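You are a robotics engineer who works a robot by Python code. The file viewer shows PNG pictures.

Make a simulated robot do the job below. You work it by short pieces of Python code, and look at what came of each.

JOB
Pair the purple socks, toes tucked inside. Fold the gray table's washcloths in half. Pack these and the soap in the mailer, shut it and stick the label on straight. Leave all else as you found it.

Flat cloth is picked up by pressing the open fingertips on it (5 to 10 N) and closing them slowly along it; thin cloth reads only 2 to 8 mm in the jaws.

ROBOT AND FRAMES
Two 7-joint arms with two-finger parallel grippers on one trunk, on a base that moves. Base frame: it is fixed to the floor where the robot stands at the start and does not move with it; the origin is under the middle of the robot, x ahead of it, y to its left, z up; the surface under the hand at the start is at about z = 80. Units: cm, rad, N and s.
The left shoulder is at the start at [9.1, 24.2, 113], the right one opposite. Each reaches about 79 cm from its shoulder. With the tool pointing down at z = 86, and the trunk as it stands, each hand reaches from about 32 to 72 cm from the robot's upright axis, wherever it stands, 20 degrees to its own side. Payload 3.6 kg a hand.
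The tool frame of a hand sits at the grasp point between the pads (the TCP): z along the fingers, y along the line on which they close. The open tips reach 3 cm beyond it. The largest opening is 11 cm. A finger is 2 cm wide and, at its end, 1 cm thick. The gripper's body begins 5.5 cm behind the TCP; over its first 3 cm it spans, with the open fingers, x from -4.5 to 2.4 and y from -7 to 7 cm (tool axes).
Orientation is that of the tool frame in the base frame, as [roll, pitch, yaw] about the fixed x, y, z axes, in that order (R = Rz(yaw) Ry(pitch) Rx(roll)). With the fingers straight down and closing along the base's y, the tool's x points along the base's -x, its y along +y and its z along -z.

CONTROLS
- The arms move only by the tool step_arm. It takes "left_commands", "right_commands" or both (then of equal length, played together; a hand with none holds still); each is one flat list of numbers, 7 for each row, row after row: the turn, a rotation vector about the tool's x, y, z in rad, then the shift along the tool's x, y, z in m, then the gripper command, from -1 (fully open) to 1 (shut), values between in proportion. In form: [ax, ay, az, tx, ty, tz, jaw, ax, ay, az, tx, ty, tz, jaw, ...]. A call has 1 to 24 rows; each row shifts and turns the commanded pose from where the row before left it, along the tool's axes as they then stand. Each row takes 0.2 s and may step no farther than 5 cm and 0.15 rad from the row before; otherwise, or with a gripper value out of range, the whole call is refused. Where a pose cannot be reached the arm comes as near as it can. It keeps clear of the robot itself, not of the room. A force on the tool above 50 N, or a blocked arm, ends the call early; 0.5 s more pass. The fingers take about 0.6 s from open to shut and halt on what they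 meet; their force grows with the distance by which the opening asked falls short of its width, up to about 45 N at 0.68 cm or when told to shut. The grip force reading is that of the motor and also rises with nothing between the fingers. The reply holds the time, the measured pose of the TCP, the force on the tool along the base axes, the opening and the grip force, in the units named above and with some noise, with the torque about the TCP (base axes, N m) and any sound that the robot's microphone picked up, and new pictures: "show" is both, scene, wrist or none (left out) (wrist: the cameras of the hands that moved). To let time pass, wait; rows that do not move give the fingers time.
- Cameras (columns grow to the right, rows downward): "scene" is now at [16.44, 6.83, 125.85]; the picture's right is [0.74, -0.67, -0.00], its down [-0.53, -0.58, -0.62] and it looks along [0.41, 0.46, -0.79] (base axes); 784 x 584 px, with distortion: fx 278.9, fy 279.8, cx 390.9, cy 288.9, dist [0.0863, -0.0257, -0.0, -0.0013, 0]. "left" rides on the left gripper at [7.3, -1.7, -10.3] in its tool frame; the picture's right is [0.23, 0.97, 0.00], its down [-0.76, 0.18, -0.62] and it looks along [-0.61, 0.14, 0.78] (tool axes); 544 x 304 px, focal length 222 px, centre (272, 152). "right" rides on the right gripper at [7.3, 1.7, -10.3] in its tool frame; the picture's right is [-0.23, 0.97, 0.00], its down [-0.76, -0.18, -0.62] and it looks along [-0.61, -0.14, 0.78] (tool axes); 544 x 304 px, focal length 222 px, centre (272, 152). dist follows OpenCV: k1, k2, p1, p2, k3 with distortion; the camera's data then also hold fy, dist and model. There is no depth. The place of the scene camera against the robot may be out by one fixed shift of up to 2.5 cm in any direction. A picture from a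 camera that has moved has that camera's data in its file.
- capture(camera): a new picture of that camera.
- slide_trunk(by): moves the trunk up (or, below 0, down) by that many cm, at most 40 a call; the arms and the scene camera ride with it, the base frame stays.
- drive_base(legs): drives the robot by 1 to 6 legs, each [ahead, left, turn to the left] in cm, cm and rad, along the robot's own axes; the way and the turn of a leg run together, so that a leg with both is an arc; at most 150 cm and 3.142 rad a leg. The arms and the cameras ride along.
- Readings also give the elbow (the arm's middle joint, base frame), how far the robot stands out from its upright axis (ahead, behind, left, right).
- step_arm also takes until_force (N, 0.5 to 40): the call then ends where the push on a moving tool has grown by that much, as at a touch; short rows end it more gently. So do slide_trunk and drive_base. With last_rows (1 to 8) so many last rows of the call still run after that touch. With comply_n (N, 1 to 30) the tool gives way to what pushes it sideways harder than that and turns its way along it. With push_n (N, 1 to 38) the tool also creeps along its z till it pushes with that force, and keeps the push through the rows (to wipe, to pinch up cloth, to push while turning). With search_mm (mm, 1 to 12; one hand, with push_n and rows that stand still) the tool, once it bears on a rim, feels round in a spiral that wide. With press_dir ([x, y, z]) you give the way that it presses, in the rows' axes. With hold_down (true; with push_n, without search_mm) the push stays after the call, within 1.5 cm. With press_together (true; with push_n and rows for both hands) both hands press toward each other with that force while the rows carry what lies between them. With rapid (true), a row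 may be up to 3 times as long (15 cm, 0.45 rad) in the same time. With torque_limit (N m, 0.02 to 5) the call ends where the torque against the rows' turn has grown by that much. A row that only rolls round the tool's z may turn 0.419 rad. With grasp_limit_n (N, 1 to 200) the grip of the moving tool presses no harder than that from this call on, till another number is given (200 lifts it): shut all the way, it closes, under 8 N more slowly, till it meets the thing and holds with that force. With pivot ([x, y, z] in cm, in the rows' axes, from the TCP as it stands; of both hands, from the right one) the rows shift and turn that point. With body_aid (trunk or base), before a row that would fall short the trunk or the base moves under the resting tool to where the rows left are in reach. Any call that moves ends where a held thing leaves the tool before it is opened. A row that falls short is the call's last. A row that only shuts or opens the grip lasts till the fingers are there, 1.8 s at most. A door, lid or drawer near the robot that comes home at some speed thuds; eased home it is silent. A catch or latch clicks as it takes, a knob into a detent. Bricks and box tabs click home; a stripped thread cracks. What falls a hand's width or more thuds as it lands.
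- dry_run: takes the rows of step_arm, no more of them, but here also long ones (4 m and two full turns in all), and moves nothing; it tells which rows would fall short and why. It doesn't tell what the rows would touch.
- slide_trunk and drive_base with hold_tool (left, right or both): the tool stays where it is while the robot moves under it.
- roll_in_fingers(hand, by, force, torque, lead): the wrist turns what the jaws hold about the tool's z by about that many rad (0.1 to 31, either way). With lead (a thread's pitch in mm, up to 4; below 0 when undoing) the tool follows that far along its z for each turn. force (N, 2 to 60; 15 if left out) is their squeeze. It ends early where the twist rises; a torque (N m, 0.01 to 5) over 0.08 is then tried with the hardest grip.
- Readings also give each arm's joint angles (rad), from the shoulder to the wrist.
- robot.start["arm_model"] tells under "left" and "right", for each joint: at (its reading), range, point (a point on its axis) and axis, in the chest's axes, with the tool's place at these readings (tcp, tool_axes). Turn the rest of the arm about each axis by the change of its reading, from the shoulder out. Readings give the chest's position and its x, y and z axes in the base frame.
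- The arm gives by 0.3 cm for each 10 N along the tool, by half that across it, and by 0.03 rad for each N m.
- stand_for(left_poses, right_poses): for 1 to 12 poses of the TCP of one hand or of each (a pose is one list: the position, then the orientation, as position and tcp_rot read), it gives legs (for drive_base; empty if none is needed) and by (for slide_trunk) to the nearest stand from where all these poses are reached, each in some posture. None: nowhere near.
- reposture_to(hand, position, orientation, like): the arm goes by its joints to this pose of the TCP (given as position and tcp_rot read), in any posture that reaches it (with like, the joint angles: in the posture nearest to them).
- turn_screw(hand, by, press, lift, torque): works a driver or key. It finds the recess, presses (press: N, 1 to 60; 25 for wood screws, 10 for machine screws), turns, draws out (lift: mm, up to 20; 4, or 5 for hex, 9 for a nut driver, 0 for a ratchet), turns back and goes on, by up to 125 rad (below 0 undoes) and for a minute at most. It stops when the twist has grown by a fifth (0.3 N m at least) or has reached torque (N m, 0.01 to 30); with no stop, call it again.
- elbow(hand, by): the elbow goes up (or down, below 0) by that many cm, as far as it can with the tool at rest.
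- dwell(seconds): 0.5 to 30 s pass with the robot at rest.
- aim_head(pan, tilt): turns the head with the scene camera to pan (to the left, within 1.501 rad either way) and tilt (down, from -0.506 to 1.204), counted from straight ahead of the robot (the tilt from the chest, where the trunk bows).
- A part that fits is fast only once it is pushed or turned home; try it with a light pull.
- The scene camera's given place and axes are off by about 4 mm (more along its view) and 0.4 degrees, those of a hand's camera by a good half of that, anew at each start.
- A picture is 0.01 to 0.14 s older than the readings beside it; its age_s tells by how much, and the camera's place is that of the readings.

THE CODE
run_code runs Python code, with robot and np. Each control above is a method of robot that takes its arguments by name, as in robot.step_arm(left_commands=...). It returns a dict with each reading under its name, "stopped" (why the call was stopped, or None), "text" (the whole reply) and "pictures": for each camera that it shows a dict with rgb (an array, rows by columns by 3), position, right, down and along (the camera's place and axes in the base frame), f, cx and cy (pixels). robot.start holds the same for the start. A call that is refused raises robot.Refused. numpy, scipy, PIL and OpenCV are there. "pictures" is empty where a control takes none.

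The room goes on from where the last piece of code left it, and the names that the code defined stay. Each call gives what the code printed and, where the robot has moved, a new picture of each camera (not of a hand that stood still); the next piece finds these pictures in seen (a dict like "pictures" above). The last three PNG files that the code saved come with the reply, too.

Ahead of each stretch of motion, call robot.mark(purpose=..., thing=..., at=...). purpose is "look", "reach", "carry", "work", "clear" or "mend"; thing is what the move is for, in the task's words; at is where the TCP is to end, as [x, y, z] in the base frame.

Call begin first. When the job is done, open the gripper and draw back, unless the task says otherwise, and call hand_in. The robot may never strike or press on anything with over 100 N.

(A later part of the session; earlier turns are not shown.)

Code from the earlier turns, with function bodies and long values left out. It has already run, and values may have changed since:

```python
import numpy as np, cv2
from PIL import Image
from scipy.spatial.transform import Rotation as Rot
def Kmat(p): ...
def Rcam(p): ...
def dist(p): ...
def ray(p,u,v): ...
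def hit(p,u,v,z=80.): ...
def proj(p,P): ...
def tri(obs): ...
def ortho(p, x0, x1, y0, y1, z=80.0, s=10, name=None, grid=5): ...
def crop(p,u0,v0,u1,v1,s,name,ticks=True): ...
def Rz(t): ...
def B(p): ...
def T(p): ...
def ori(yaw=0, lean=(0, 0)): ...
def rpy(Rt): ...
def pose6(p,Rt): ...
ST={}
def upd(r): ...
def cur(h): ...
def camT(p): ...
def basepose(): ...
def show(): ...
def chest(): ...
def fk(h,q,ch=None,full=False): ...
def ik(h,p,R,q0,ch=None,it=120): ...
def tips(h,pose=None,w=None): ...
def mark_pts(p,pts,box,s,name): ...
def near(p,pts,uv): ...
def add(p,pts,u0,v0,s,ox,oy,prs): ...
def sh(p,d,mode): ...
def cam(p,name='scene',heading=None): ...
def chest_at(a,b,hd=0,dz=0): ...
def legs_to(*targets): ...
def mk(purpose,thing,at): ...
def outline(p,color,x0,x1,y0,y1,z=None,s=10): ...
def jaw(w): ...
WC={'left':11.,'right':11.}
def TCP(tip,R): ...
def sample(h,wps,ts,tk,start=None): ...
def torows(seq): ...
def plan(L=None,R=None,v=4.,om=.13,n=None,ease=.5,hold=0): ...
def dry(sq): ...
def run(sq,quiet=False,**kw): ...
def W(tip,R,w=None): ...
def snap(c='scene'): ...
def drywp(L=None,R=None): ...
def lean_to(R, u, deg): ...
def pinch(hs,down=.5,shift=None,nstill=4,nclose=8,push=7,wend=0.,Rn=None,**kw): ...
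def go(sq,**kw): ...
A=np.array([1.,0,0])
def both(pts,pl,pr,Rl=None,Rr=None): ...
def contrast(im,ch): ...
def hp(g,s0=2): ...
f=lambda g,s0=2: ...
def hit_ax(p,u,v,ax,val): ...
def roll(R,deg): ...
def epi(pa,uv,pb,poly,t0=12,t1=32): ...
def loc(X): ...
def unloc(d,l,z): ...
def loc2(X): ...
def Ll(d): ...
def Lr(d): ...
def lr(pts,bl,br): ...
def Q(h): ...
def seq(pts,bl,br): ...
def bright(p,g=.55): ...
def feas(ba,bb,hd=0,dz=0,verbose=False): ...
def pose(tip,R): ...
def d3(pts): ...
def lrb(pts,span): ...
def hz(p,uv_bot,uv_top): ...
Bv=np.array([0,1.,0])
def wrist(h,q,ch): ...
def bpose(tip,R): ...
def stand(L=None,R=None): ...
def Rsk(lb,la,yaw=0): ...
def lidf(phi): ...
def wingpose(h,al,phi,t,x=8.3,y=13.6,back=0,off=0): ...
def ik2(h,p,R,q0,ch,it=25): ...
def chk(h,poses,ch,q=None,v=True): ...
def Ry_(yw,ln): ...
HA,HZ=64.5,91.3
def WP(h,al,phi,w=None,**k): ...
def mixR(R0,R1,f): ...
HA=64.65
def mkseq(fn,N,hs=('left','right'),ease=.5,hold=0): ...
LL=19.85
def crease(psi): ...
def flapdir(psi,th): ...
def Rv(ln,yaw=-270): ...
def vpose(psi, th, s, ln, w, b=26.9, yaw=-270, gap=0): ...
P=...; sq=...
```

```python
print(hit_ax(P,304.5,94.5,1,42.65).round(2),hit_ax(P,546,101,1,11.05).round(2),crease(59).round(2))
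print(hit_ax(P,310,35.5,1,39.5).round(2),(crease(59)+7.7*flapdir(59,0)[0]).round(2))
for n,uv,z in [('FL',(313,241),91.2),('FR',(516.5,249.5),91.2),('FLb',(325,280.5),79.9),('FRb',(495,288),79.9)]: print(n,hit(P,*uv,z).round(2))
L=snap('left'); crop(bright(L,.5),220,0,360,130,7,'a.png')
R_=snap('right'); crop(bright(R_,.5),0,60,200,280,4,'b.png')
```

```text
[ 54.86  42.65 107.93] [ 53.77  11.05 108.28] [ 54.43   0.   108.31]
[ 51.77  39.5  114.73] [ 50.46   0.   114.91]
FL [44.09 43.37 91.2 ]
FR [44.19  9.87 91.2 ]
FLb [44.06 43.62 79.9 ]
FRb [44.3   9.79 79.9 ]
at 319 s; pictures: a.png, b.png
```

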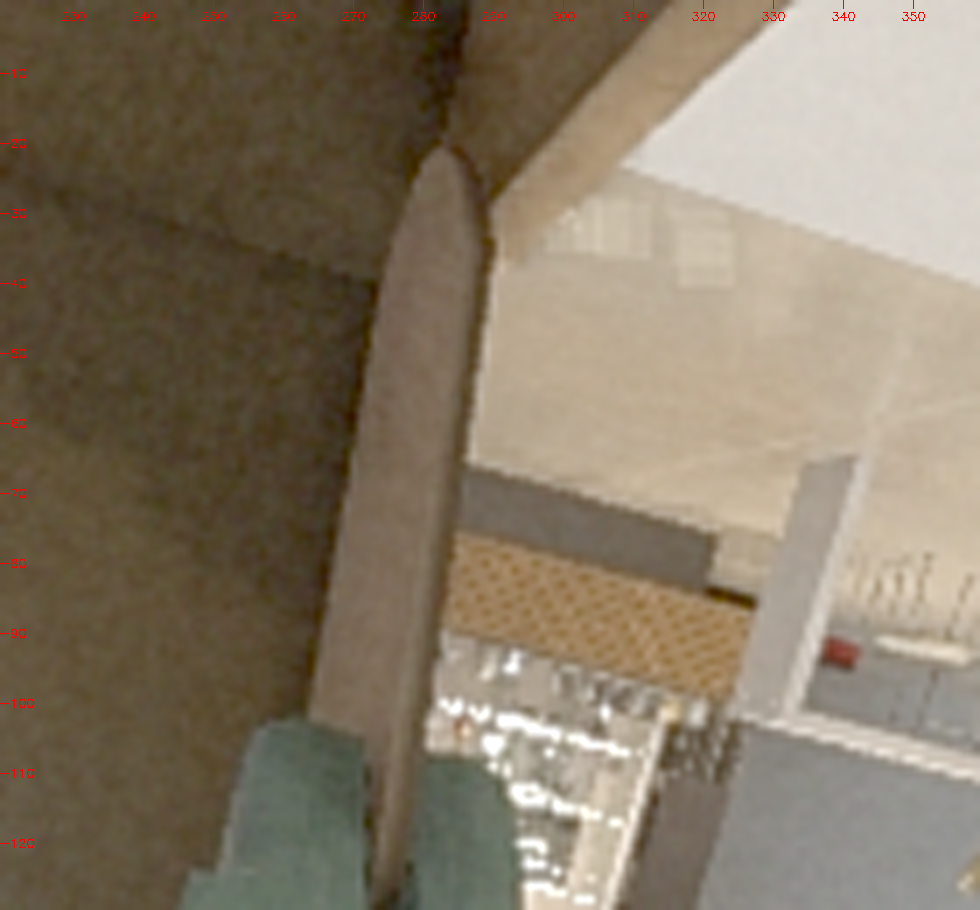

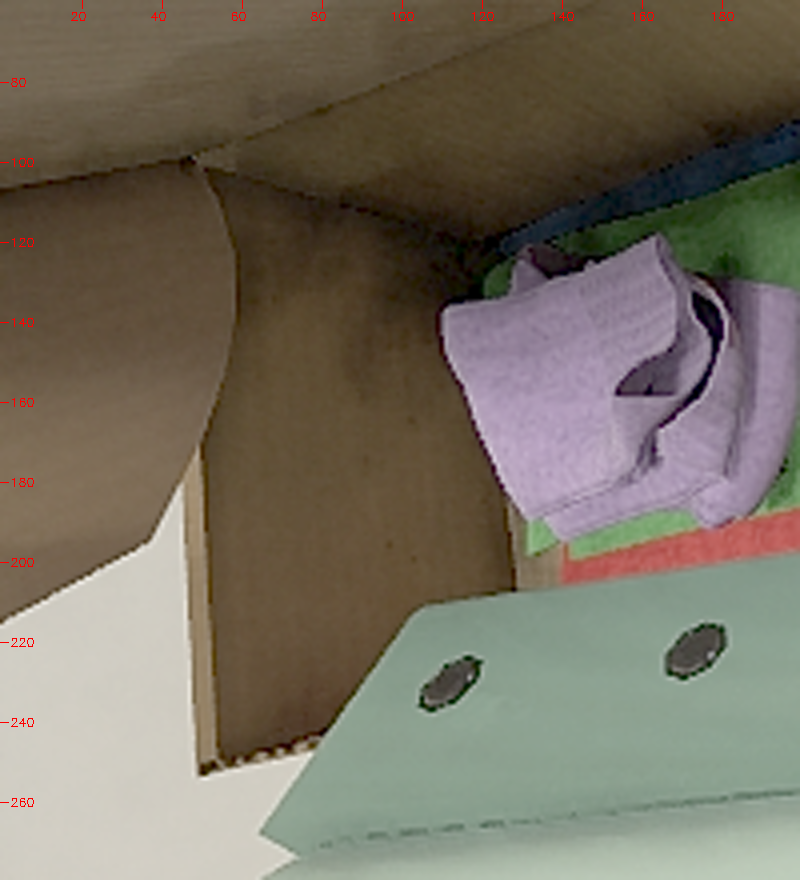

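```python
def vpose(psi,th,s,ln,w,b=24.,gap=0):
    d,n=flapdir(psi,th); c=crease(psi)+s*d+(0.75+gap)*n+b*Bv
    l=np.radians(ln); cl=np.array([np.cos(l),0,np.sin(l)]); f=np.array([np.sin(l),0,-np.cos(l)])
    return c+.5*f+cl*(.5+w/2),Rv(ln,-90)
s0={h:[(cur(h)[0],cur(h)[1],0)] for h in ('left','right')}
s0['left']+=[WP('left',94,31,0)]*3; s0['right']+=[WP('right',93,31,2.8),WP('right',92,31,2.8),WP('right',92,31,2.8,back=.4)]
WC['right']=2.8
sq=plan(L=[WP('left',93.5,31,0),WP('left',93,32,0),WP('left',92,41,0),WP('left',91,49,0),WP('left',90.7,50,0)],
        R=[WP('right',92,31,2.8,back=4.5),W(np.array([44,6,105.5]),Rv(34,-163),3.5),W(np.array([44,6,111.]),Rv(20,-125),5),W(np.array([47,15,112.8]),Rv(12,-98),5.6),W(*vpose(40,0,5.7,10,5.6,gap=1.8),5.6)],v=3.6,om=.14)
sq={h:s0[h]+sq[h][1:] for h in sq}
print(len(sq['left'])); print([ (s[0]+3*s[1][:,2]).round(1).tolist() for s in sq['right']])
mk('reach','mailer tuck flap',sq['right'][-1][0])
go(sq,show='both')
```

```text
23
[[50.6, 11.6, 98.7], [50.5, 11.5, 98.7], [50.5, 11.3, 98.7], [50.2, 11.3, 99.0], [49.1, 11.6, 100.0], [47.7, 11.5, 101.4], [46.5, 10.9, 102.6], [45.3, 9.0, 103.7], [44.4, 6.8, 104.7], [44.0, 6.0, 105.7], [43.9, 6.0, 106.9], [43.9, 6.1, 108.1], [43.9, 6.1, 109.3], [43.9, 6.0, 110.3], [44.0, 6.0, 111.1], [44.5, 7.4, 111.8], [45.4, 10.2, 112.4], [46.4, 13.3, 112.7], [47.3, 15.8, 112.8], [48.1, 18.2, 112.3], [48.9, 20.4, 111.5], [49.5, 22.4, 110.6], [50.1, 24.0, 109.8]]
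  left tip [48.84 42.51 93.64] err [-0.05 -0.04 -0.02] 0.01 F [-1.5 -0.4  2.5] w 0.26 g 15.7 el [ 24.  70. 103.]
  right tip [ 50.07  24.05 109.76] err [0.03 0.06 0.01] 0.01 F [ 0.4 -0.  -0.1] w 5.64 g 0.0 el [ 29.   1. 129.]
  rows 22 t 323.9 stopped None ["left joints allow a turn about the tool's z of: [6.109, -2.443]", "right joints allow a turn about the tool's z of: [4.189, -1.745]"]
at 324 s; pictures: scene, right, left
```

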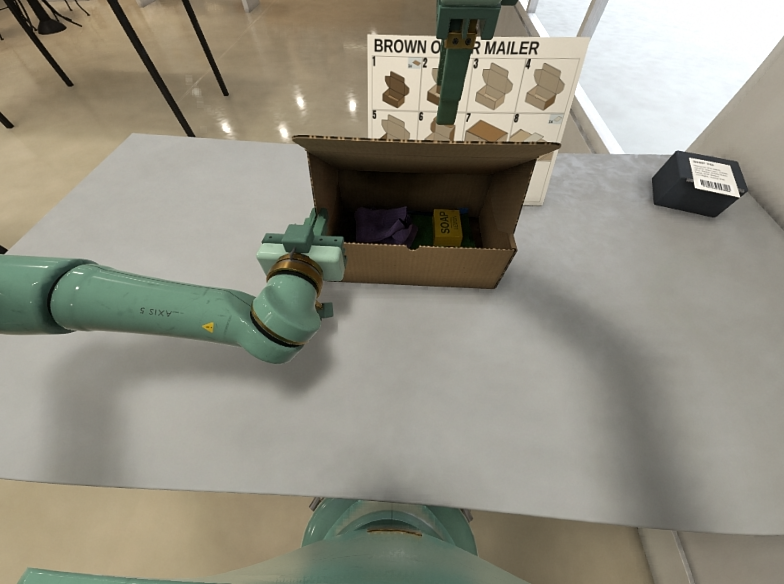

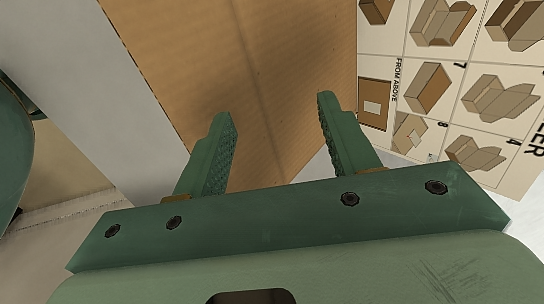

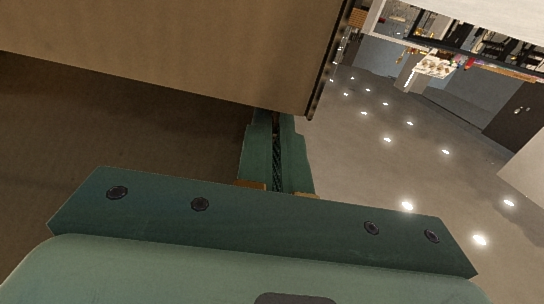

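```python
P=snap('scene'); R_=snap('right')
# rectify the card from the wrist view
c0=np.array([69.3,-4.75,79.9]); up=np.array([84.0,-4.75,106.1])-c0; Hc=np.linalg.norm(up); up/=Hc; s=28
yy,xx=np.meshgrid(Hc+1-np.arange(int((Hc+1)*s))/s,44-np.arange(int(45*s))/s,indexing='ij')
X=c0+yy.ravel()[:,None]*up+xx.ravel()[:,None]*Bv
def warp(p):
    uv=proj(p,X).astype(np.float32); return cv2.remap(p['rgb'],uv[:,0].reshape(yy.shape),uv[:,1].reshape(yy.shape),cv2.INTER_CUBIC)
Image.fromarray(warp(R_)).save('a.png'); Image.fromarray(warp(P)).save('b.png')
crop(R_,100,0,380,200,5,'c.png')
print(hit_ax(P,306,150,1,42.6),hit_ax(P,537,156,1,11.05),crease(40))
```

```text
[ 49.74343926  42.6        103.37375971] [ 49.36670076  11.05       103.74069691] [ 49.4440178    0.         104.05933405]
at 324 s; pictures: a.png, b.png, c.png
```

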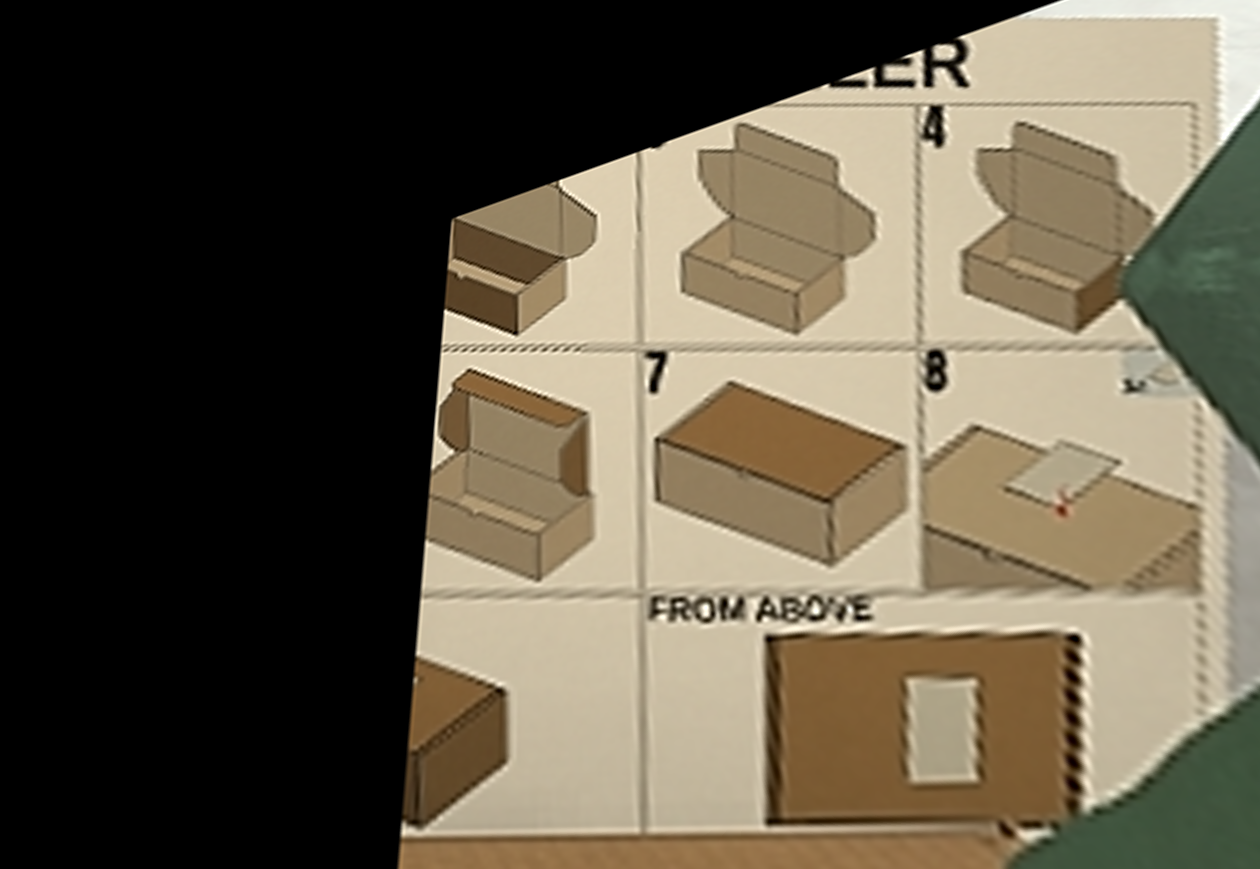

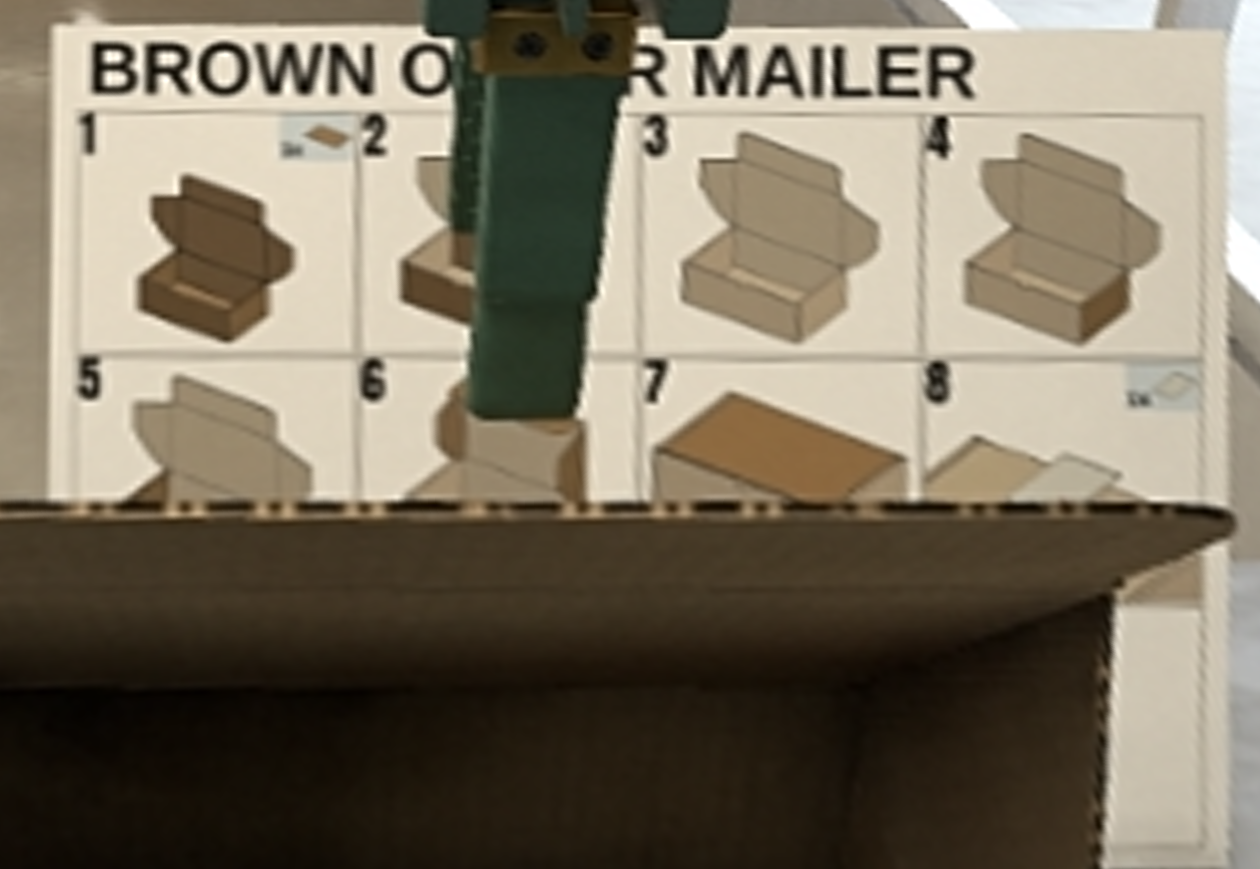

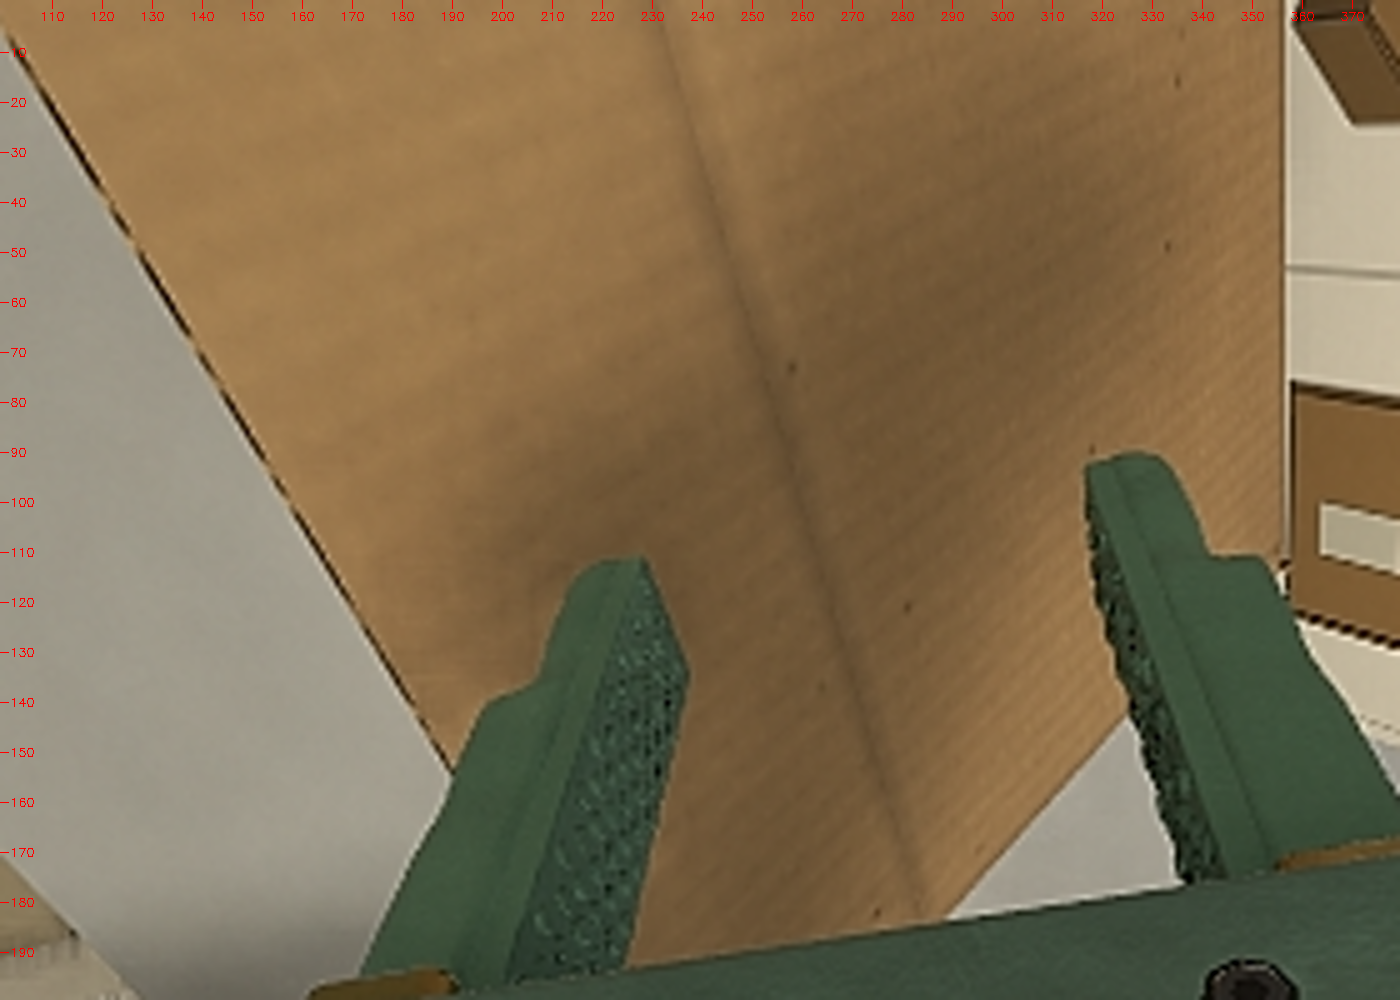

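```python
print(hit(R_,258.5,95,104.0),hit(R_,232,5,104.0),hit(R_,157,100,108.9),hit(R_,105,13,108.9))
print(tri([(R_,157,100),(P,452,139.5)]))
KF=np.array([[0,5.7,10,1.8],[0,5.7,10,0],[30,5.7,17,0],[60,5.6,27,0],[90,5.5,39,0],[115,5.4,47,0],[135,5.4,52,0]])
def fl(t):
    x=np.interp(t,[0,.08,.27,.46,.66,.85,1],np.arange(7)); i=min(int(x),5); k=KF[i]+(KF[i+1]-KF[i])*(x-i)
    return W(*vpose(40,k[0],k[1],k[2],6.2,gap=k[3]),6.2)
sq=mkseq(lambda h,t:fl(t),15,hs=('right',),ease=.3,hold=1)
for s in sq['right'][1:]:
    p,R,w=s; tip=p+3*R[:,2]; far=tip+R[:,1]*w/2; c=crease(40)+24*Bv
    u,n=lidf(50); print(tip.round(1),'far tip above lid',(-(far-c)@n).round(1),'corner to far pad',((far-c)@R[:,1]).round(1))
print(robot.dry_run(right_commands=torows(sq['right']))['text'])
```

```text
[ 49.59168152  23.35712581 104.        ] [ 49.51537093  30.3318714  104.        ] [ 43.33969689  26.96241238 108.9       ] [ 43.32834297  31.74699523 108.9       ]
(array([ 43.05341504,  25.17736626, 108.67110625]), [1.634873738906656, 1.634873738906652])
[ 49.6  24.  108.9] far tip above lid 6.2 corner to far pad 4.1
[ 48.9  24.  108.2] far tip above lid 5.2 corner to far pad 3.3
[ 48.2  24.  107.5] far tip above lid 4.4 corner to far pad 2.7
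[ 47.7  24.  106.7] far tip above lid 3.5 corner to far pad 2.2
[ 47.4  24.  105.9] far tip above lid 2.7 corner to far pad 1.7
[ 47.3  24.  104.9] far tip above lid 2.0 corner to far pad 1.4
[ 47.4  24.  104. ] far tip above lid 1.5 corner to far pad 1.2
[ 47.6  24.  103.2] far tip above lid 1.2 corner to far pad 1.1
[ 48.1  24.  102.6] far tip above lid 1.0 corner to far pad 1.1
[ 48.7  24.  102. ] far tip above lid 1.0 corner to far pad 1.2
[ 49.3  24.  101.6] far tip above lid 1.1 corner to far pad 1.3
[ 49.9  24.  101.4] far tip above lid 1.4 corner to far pad 1.5
[ 50.6  24.  101.2] far tip above lid 1.7 corner to far pad 1.7
[ 51.2  24.  101.1] far tip above lid 2.0 corner to far pad 2.0
[ 51.8  24.  101.1] far tip above lid 2.4 corner to far pad 2.2
[ 51.8  24.  101.1] far tip above lid 2.4 corner to far pad 2.2
every row is in reach
at 324 s; pictures: scene
```

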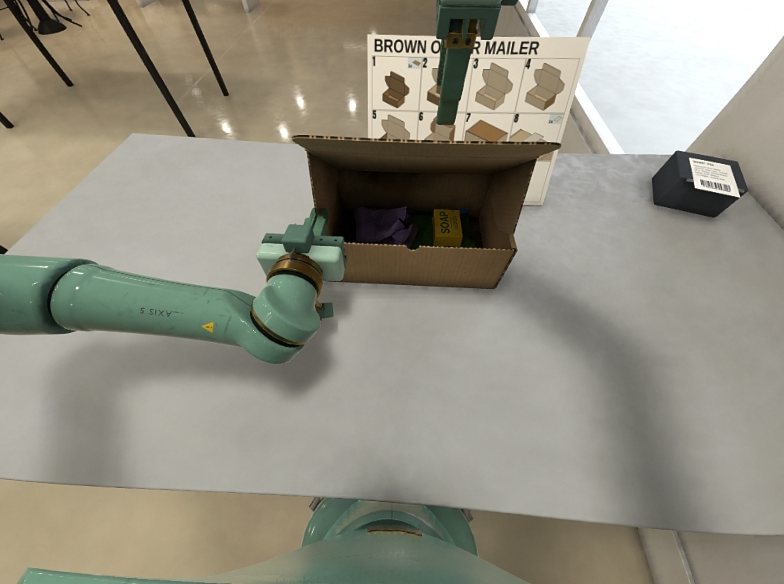

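```python
mk('work','mailer tuck flap',sq['right'][-1][0])
run(sq,show='both'); print('left F',T(ST['left_force']).round(1))
P=snap('scene'); R_=snap('right'); crop(bright(P,.7),270,90,570,300,4.5,'a.png'); crop(bright(R_,.8),60,0,400,220,4,'b.png')
```

```text
right tip [ 51.51  24.08 101.11] err [-0.25  0.06 -0.02] 0.01 F [-3.7 -0.1  0.7] w 6.24 g 1.1 el [ 30.  -2. 127.]
  rows 16 t 327.6 stopped None ["right joints allow a turn about the tool's z of: [3.316, -3.491]"]
left F [ 4.4 -1.   1.4]
at 328 s; pictures: scene, right, a.png, b.png
```

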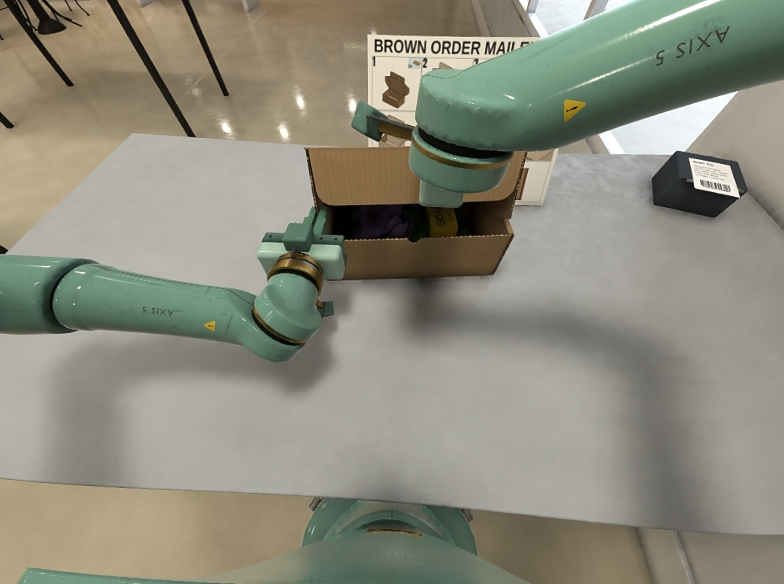

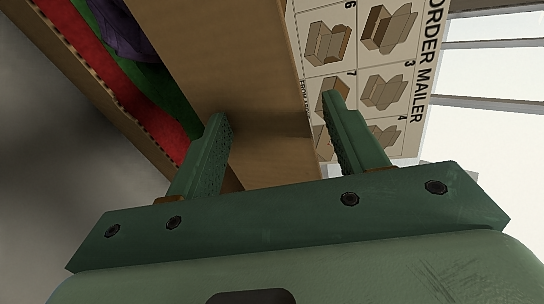

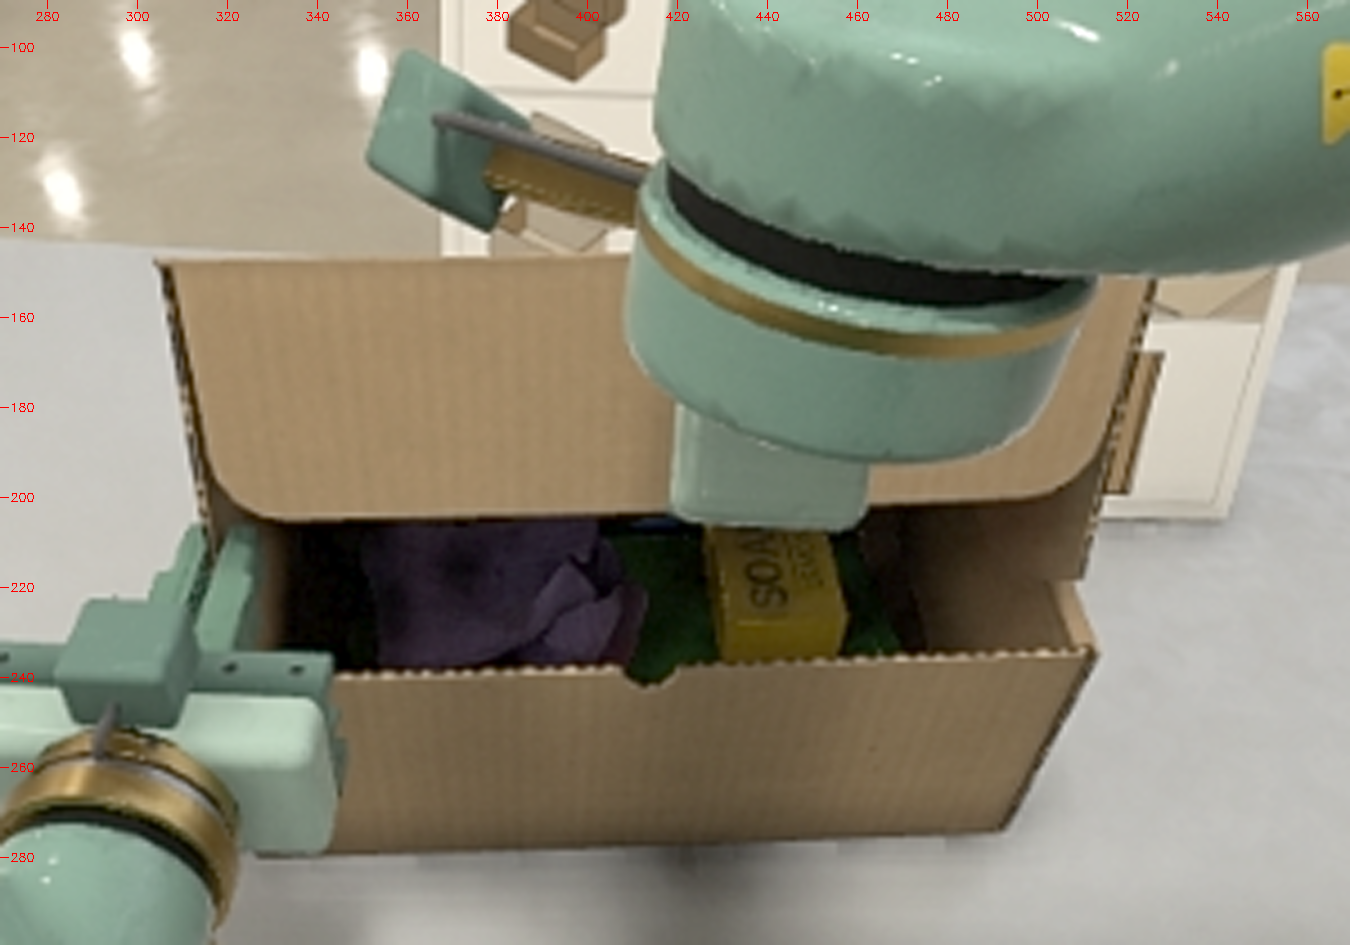

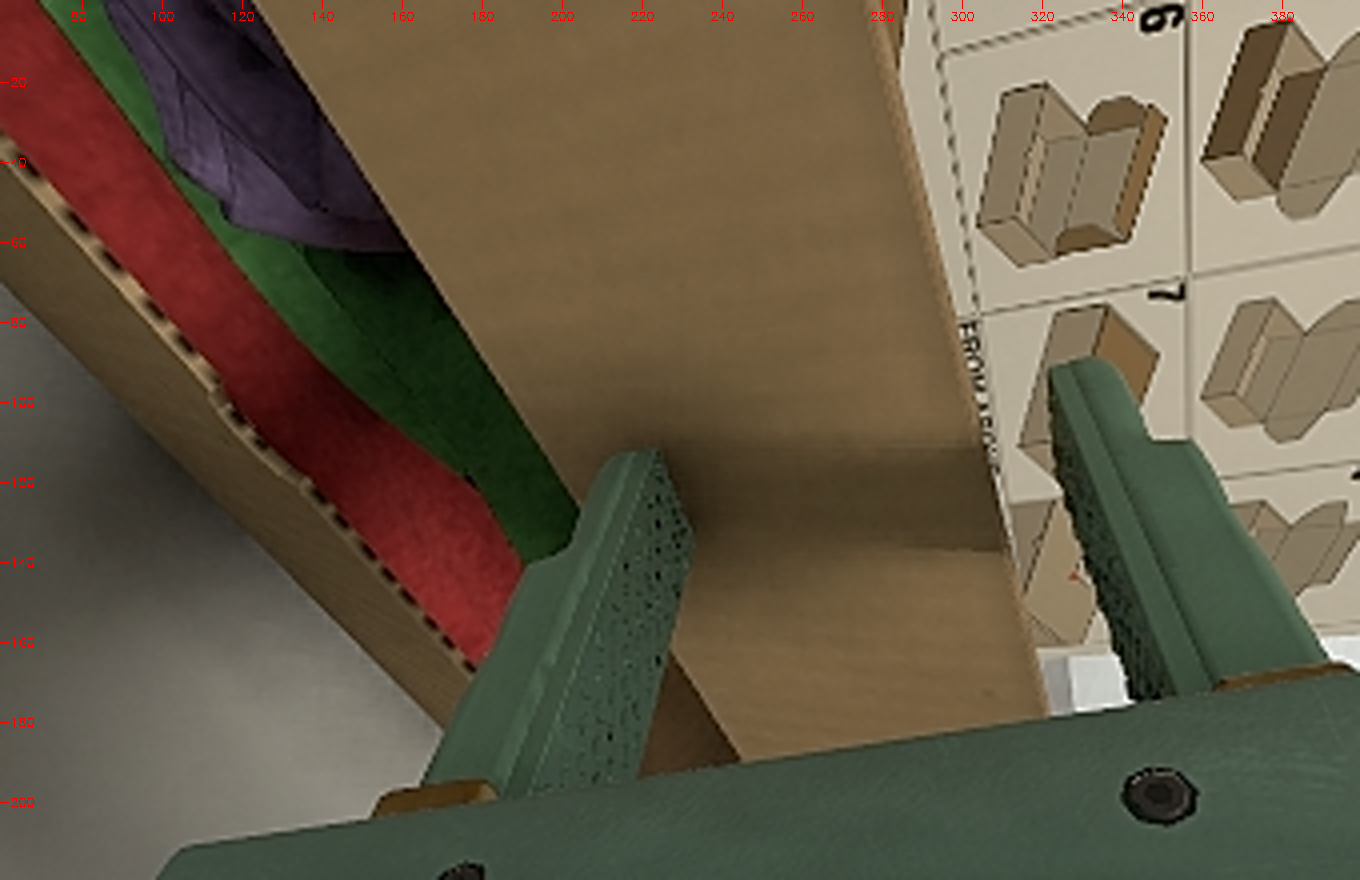

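```python
FR=hit(P,513.3,234.3,91.2); FRb=hit(P,493,274,79.9); FLb=hit(P,327,280,79.9); Fm=hit(P,345,240,91.2)
print(FR.round(2),FRb.round(2),FLb.round(2),Fm.round(2),'yaw',np.degrees(np.arctan2(FRb[0]-FLb[0],FLb[1]-FRb[1])),np.degrees(np.arctan2(FR[0]-Fm[0],Fm[1]-FR[1])))
print('crease L',hit(P,304.5,147.3,104).round(2),'mid',hit(P,410,146,104).round(2))
# flap tip line & crease line: intersect the planes seen from both cameras
def line2(p1,a1,b1,p2,a2,b2,bb):
    n1=np.cross(ray(p1,*a1),ray(p1,*b1)); n2=np.cross(ray(p2,*a2),ray(p2,*b2))
    return np.linalg.solve(np.array([n1,n2,Bv]),[n1@np.array(p1['position']),n2@np.array(p2['position']),bb])
print('tip',line2(P,(335,205),(495,200),R_,(124,0),(204,123),26).round(2),'crease',line2(P,(306,147.5),(410,146),R_,(281,0),(321,178),26).round(2))
print('tip by height',[hit(R_,190,102,z).round(1) for z in (96,96.5,97)],[hit(P,420,202.3,z).round(1) for z in (96,96.5,97)])
print('crease by height',hit(R_,303,100,104).round(1),hit(P,410,146,104).round(1))
```

```text
[47.63  9.8  91.2 ] [47.77  9.7  79.9 ] [44.21 43.3  79.9 ] [44.7  38.16 91.2 ] yaw 6.036019244596598 5.88451541622422
crease L [ 49.37  42.6  104.  ] mid [ 50.81  28.08 104.  ]
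tip [49.01 26.   95.96] crease [ 51.93  26.   103.49]
tip by height [array([49. , 25.8, 96. ]), array([48.8, 26. , 96.5]), array([48.5, 26.2, 97. ])] [array([49.1, 26. , 96. ]), array([48.5, 26. , 96.5]), array([47.9, 26. , 97. ])]
crease by height [ 51.3  25.7 104. ] [ 50.8  28.1 104. ]
at 328 s; pictures: none, as the robot has not moved
```

```python
BX={'g':6.0,'H':np.array([66.4,28.75,91.3])}
def bx(x,y,z):   # box frame (x from the hinge, y from the middle, z from the hinge) -> table
    return BX['H']+Rz(np.radians(BX['g']))@np.array([x,y,z])
def Rb(ln,yaw=-90): return Rz(np.radians(BX['g']))@lean_to(ori(yaw),A,ln)
def vgrip(psi,th,s,ln,y=-2.8,extra=0):
    c=crease(psi)-np.array([HA,0,HZ]); d,n=flapdir(psi,th); nl=flapdir(psi,0)[1]
    l=np.radians(ln); cl=np.array([np.cos(l),0,np.sin(l)]); f=np.array([np.sin(l),0,-np.cos(l)])
    inner=c+s*d+.75*n+.5*f+.5*cl; corner=c+.15*(n+nl)
    w=(corner-inner)@cl+extra; t=inner+cl*w/2
    return W(bx(t[0],y,t[2]),Rb(ln),w)
for a in [(40,112,5.9,52),(40,112,5.6,52),(33,112,5.4,52),(27,112,5.2,52),(19,110,4.8,52)]:
    p,R,w=vgrip(*a); print(a,(p+3*R[:,2]).round(2),round(w,2))
print(cur('right')[0]+3*cur('right')[1][:,2])
pL,RL=cur('left'); fL=RL[:,2]
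sL=[(pL,RL,0)]*4+[(pL,RL,2.4)]*3+[(pL-fL*d,RL,2.4) for d in (1,2.8,4.8)]
p0,R0=cur('right'); g1=vgrip(40,112,5.7,52)
sR=[(p0,R0,6.2)]+[((1-f)*p0+f*g1[0],mixR(R0,g1[1],f),6.2+(g1[2]-6.2)*f) for f in (.35,.75,1)]+[g1]*6
N2=10; u=np.arange(1,N2+1)/N2
sR+=[vgrip(40-13*t,112,5.7-.5*t,52) for t in (3*u*u-2*u**3)]
parkR=lean_to(ori(0),A,30)
tsL=.5*u+.5*np.sin(u*np.pi/2)
WC['left']=2.4
sL+=sample('left',[W(np.array([42,46,96.]),lean_to(ori(0),A,70),2.0),W(np.array([42,53,101.]),parkR,0.)],tsL,np.array([0,.3,1]),start=(sL[-1][0],RL))[1:]
WC['left']=0
sq={'left':sL,'right':sR}; print(len(sL),len(sR))
print(max(Rot.from_matrix(a[1].T@b[1]).magnitude() for a,b in zip(sL[:-1],sL[1:])))
print(robot.dry_run(**{h+'_commands':torows(s) for h,s in sq.items()})['text'])
```

```text
(40, 112, 5.9, 52) [ 51.4   24.36 100.89] 5.4
(40, 112, 5.6, 52) [ 51.4   24.36 101.07] 5.12
(33, 112, 5.4, 52) [50.53 24.27 98.9 ] 4.73
(27, 112, 5.2, 52) [49.93 24.2  96.99] 4.34
(19, 110, 4.8, 52) [49.21 24.13 94.51] 3.75
[ 51.5101218   24.07819975 101.10658644]
20 20
0.1165853773123997
left hand would fall short: row 11, 12, 13, 14, 15, 16, 17, 18, 19 (row 11: joint 4 at its end (1 is at the shoulder); short by 1.1 cm and 0.052 rad; another posture of the arm reaches the last pose; with body_aid the robot looks for a place from which the rows are in reach)
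at 328 s; pictures: scene
```

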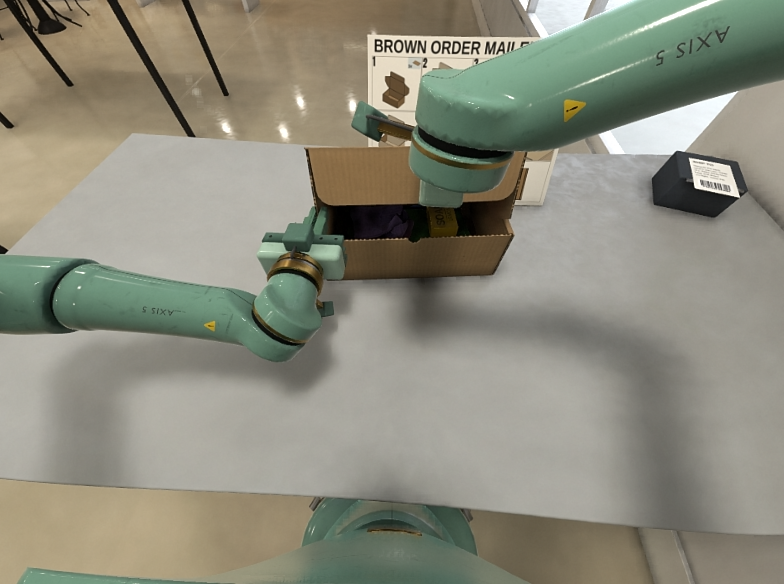

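```python
sL=[(pL,RL,0)]*4+[(pL,RL,2.4)]*3+[(pL-fL*d,RL,2.4) for d in (1,2.6,4.2)]
WC['left']=2.4
sL+=sample('left',[W(np.array([44.8,48,94.6]),lean_to(ori(0),A,83),2.2),W(np.array([49.5,53.5,97.]),lean_to(ori(0),A,60),1.2),W(np.array([50,55,100.]),parkR,0.)],tsL,np.array([0,.2,.58,1]),start=(sL[-1][0],RL))[1:]
WC['left']=0
sq={'left':sL,'right':sR}
print(max(Rot.from_matrix(a[1].T@b[1]).magnitude() for a,b in zip(sL[:-1],sL[1:])),max(np.linalg.norm(a[0]-b[0]) for a,b in zip(sL[:-1],sL[1:])))
mk('work','mailer lid',sR[-1][0])
go(sq,show='both')
P=snap('scene'); R_=snap('right'); crop(bright(P,.7),270,110,570,320,4.5,'a.png'); crop(bright(R_,.8),60,0,400,220,4,'b.png')
```

```text
0.1293929838441813 3.8582017554367924
  left tip [50.   54.99 99.84] err [-0.    0.03 -0.16] 0.018 F [ 0.3 -0.5 -0.1] w 0.0 g 10.5 el [ 19.  76. 119.]
  right tip [50.1  24.15 97.04] err [ 0.15 -0.05  0.03] 0.008 F [-1.5  1.6  2.7] w 4.39 g 1.6 el [ 31.  -3. 124.]
  rows 19 t 331.9 stopped None ["left joints allow a turn about the tool's z of: [4.363, -1.571]", "right joints allow a turn about the tool's z of: [3.142, -3.665]"]
at 332 s; pictures: scene, right, left, a.png, b.png
```

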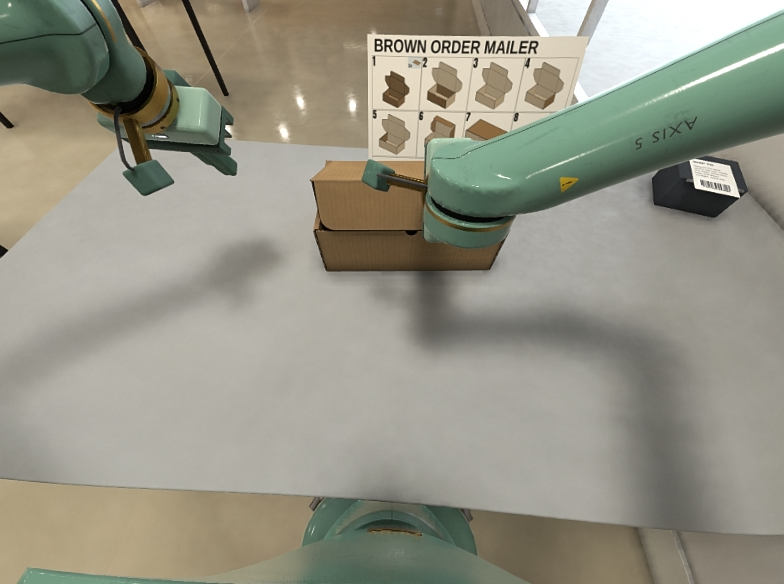

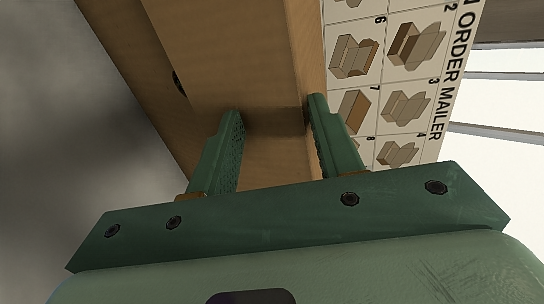

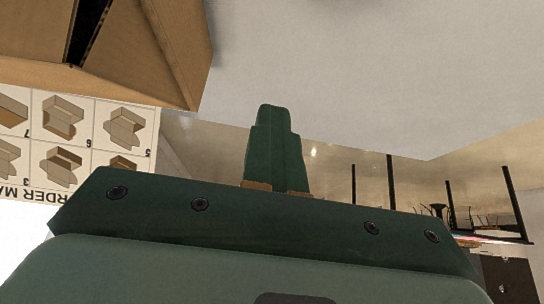

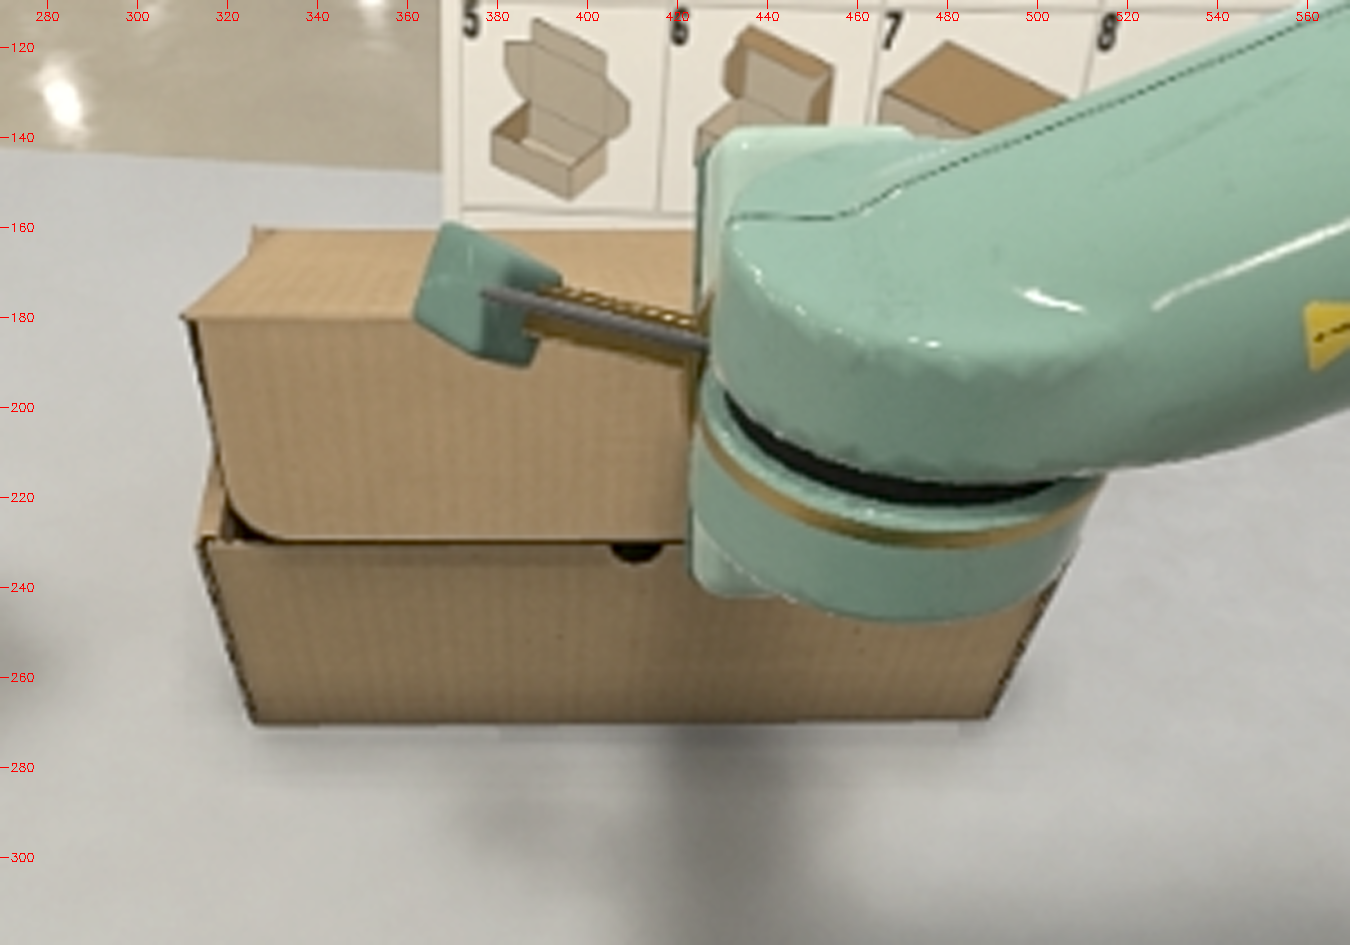

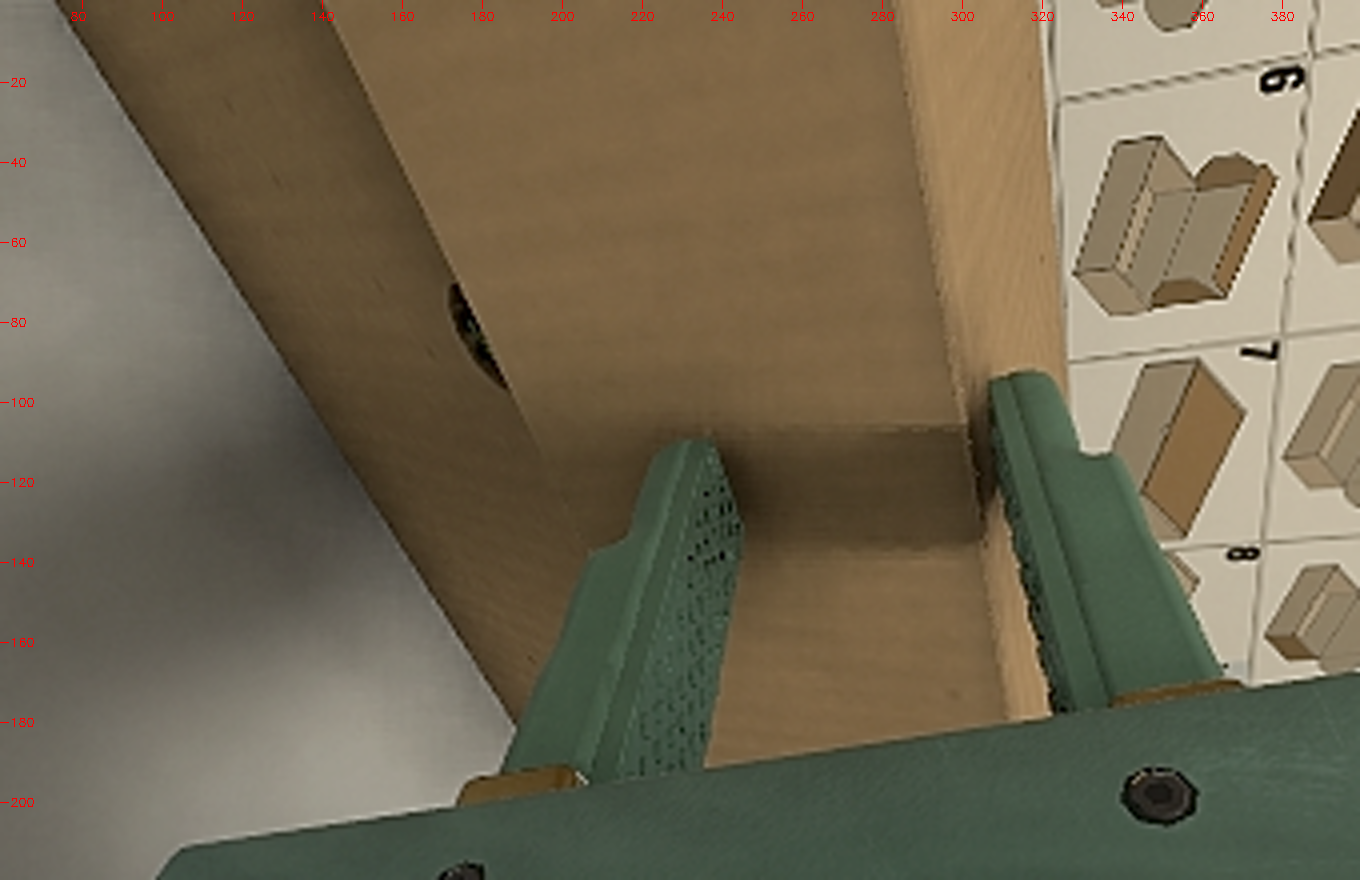

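```python
L=snap('left')
FLb=hit(P,325.7,270.5,79.9); FRb=hit(P,489.3,269,79.9); FL=hit(P,313.5,230,91.2)
print('FLb',FLb.round(2),'FRb',FRb.round(2),'FL',FL.round(2),'yaw',np.degrees(np.arctan2(FRb[0]-FLb[0],FLb[1]-FRb[1])))
print('hinge L',hit(P,328,160.5,91.4).round(2),hit(P,365,160.7,91.4).round(2))
print('tip',line2(P,(335,229.5),(420,229.7),R_,(141,0),(205,135),27).round(2),'crease',line2(P,(312,180),(360,180.2),R_,(284,0),(311,178),27).round(2))
print('tip by height',[hit(R_,175,70,z).round(1) for z in (91,91.5,92,92.5)],[hit(P,410,229.6,z).round(1) for z in (91,91.5,92,92.5)])
print('wall bottom by wrist',hit(R_,130,92,79.9).round(2))
crop(bright(L,.7),0,0,240,130,6,'a.png'); crop(bright(P,.7),300,170,380,250,14,'b.png')
print(hit_ax(P,310,179.5,1,42.7))
```

```text
FLb [46.58 44.01 79.9 ] FRb [49.02 10.29 79.9 ] FL [46.63 43.88 91.2 ] yaw 4.142230939707472
hinge L [66.51 44.9  91.4 ] [67.06 37.2  91.4 ]
tip [47.6  27.   91.42] crease [49.8 27.  99.5]
tip by height [array([47.8, 27.8, 91. ]), array([47.6, 27.8, 91.5]), array([47.3, 27.9, 92. ]), array([47. , 28. , 92.5])] [array([48. , 27.3, 91. ]), array([47.5, 27.3, 91.5]), array([47. , 27.3, 92. ]), array([46.5, 27.3, 92.5])]
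wall bottom by wrist [47.81 25.24 79.9 ]
[48.34889618 42.7        99.7749741 ]
at 332 s; pictures: a.png, b.png
```

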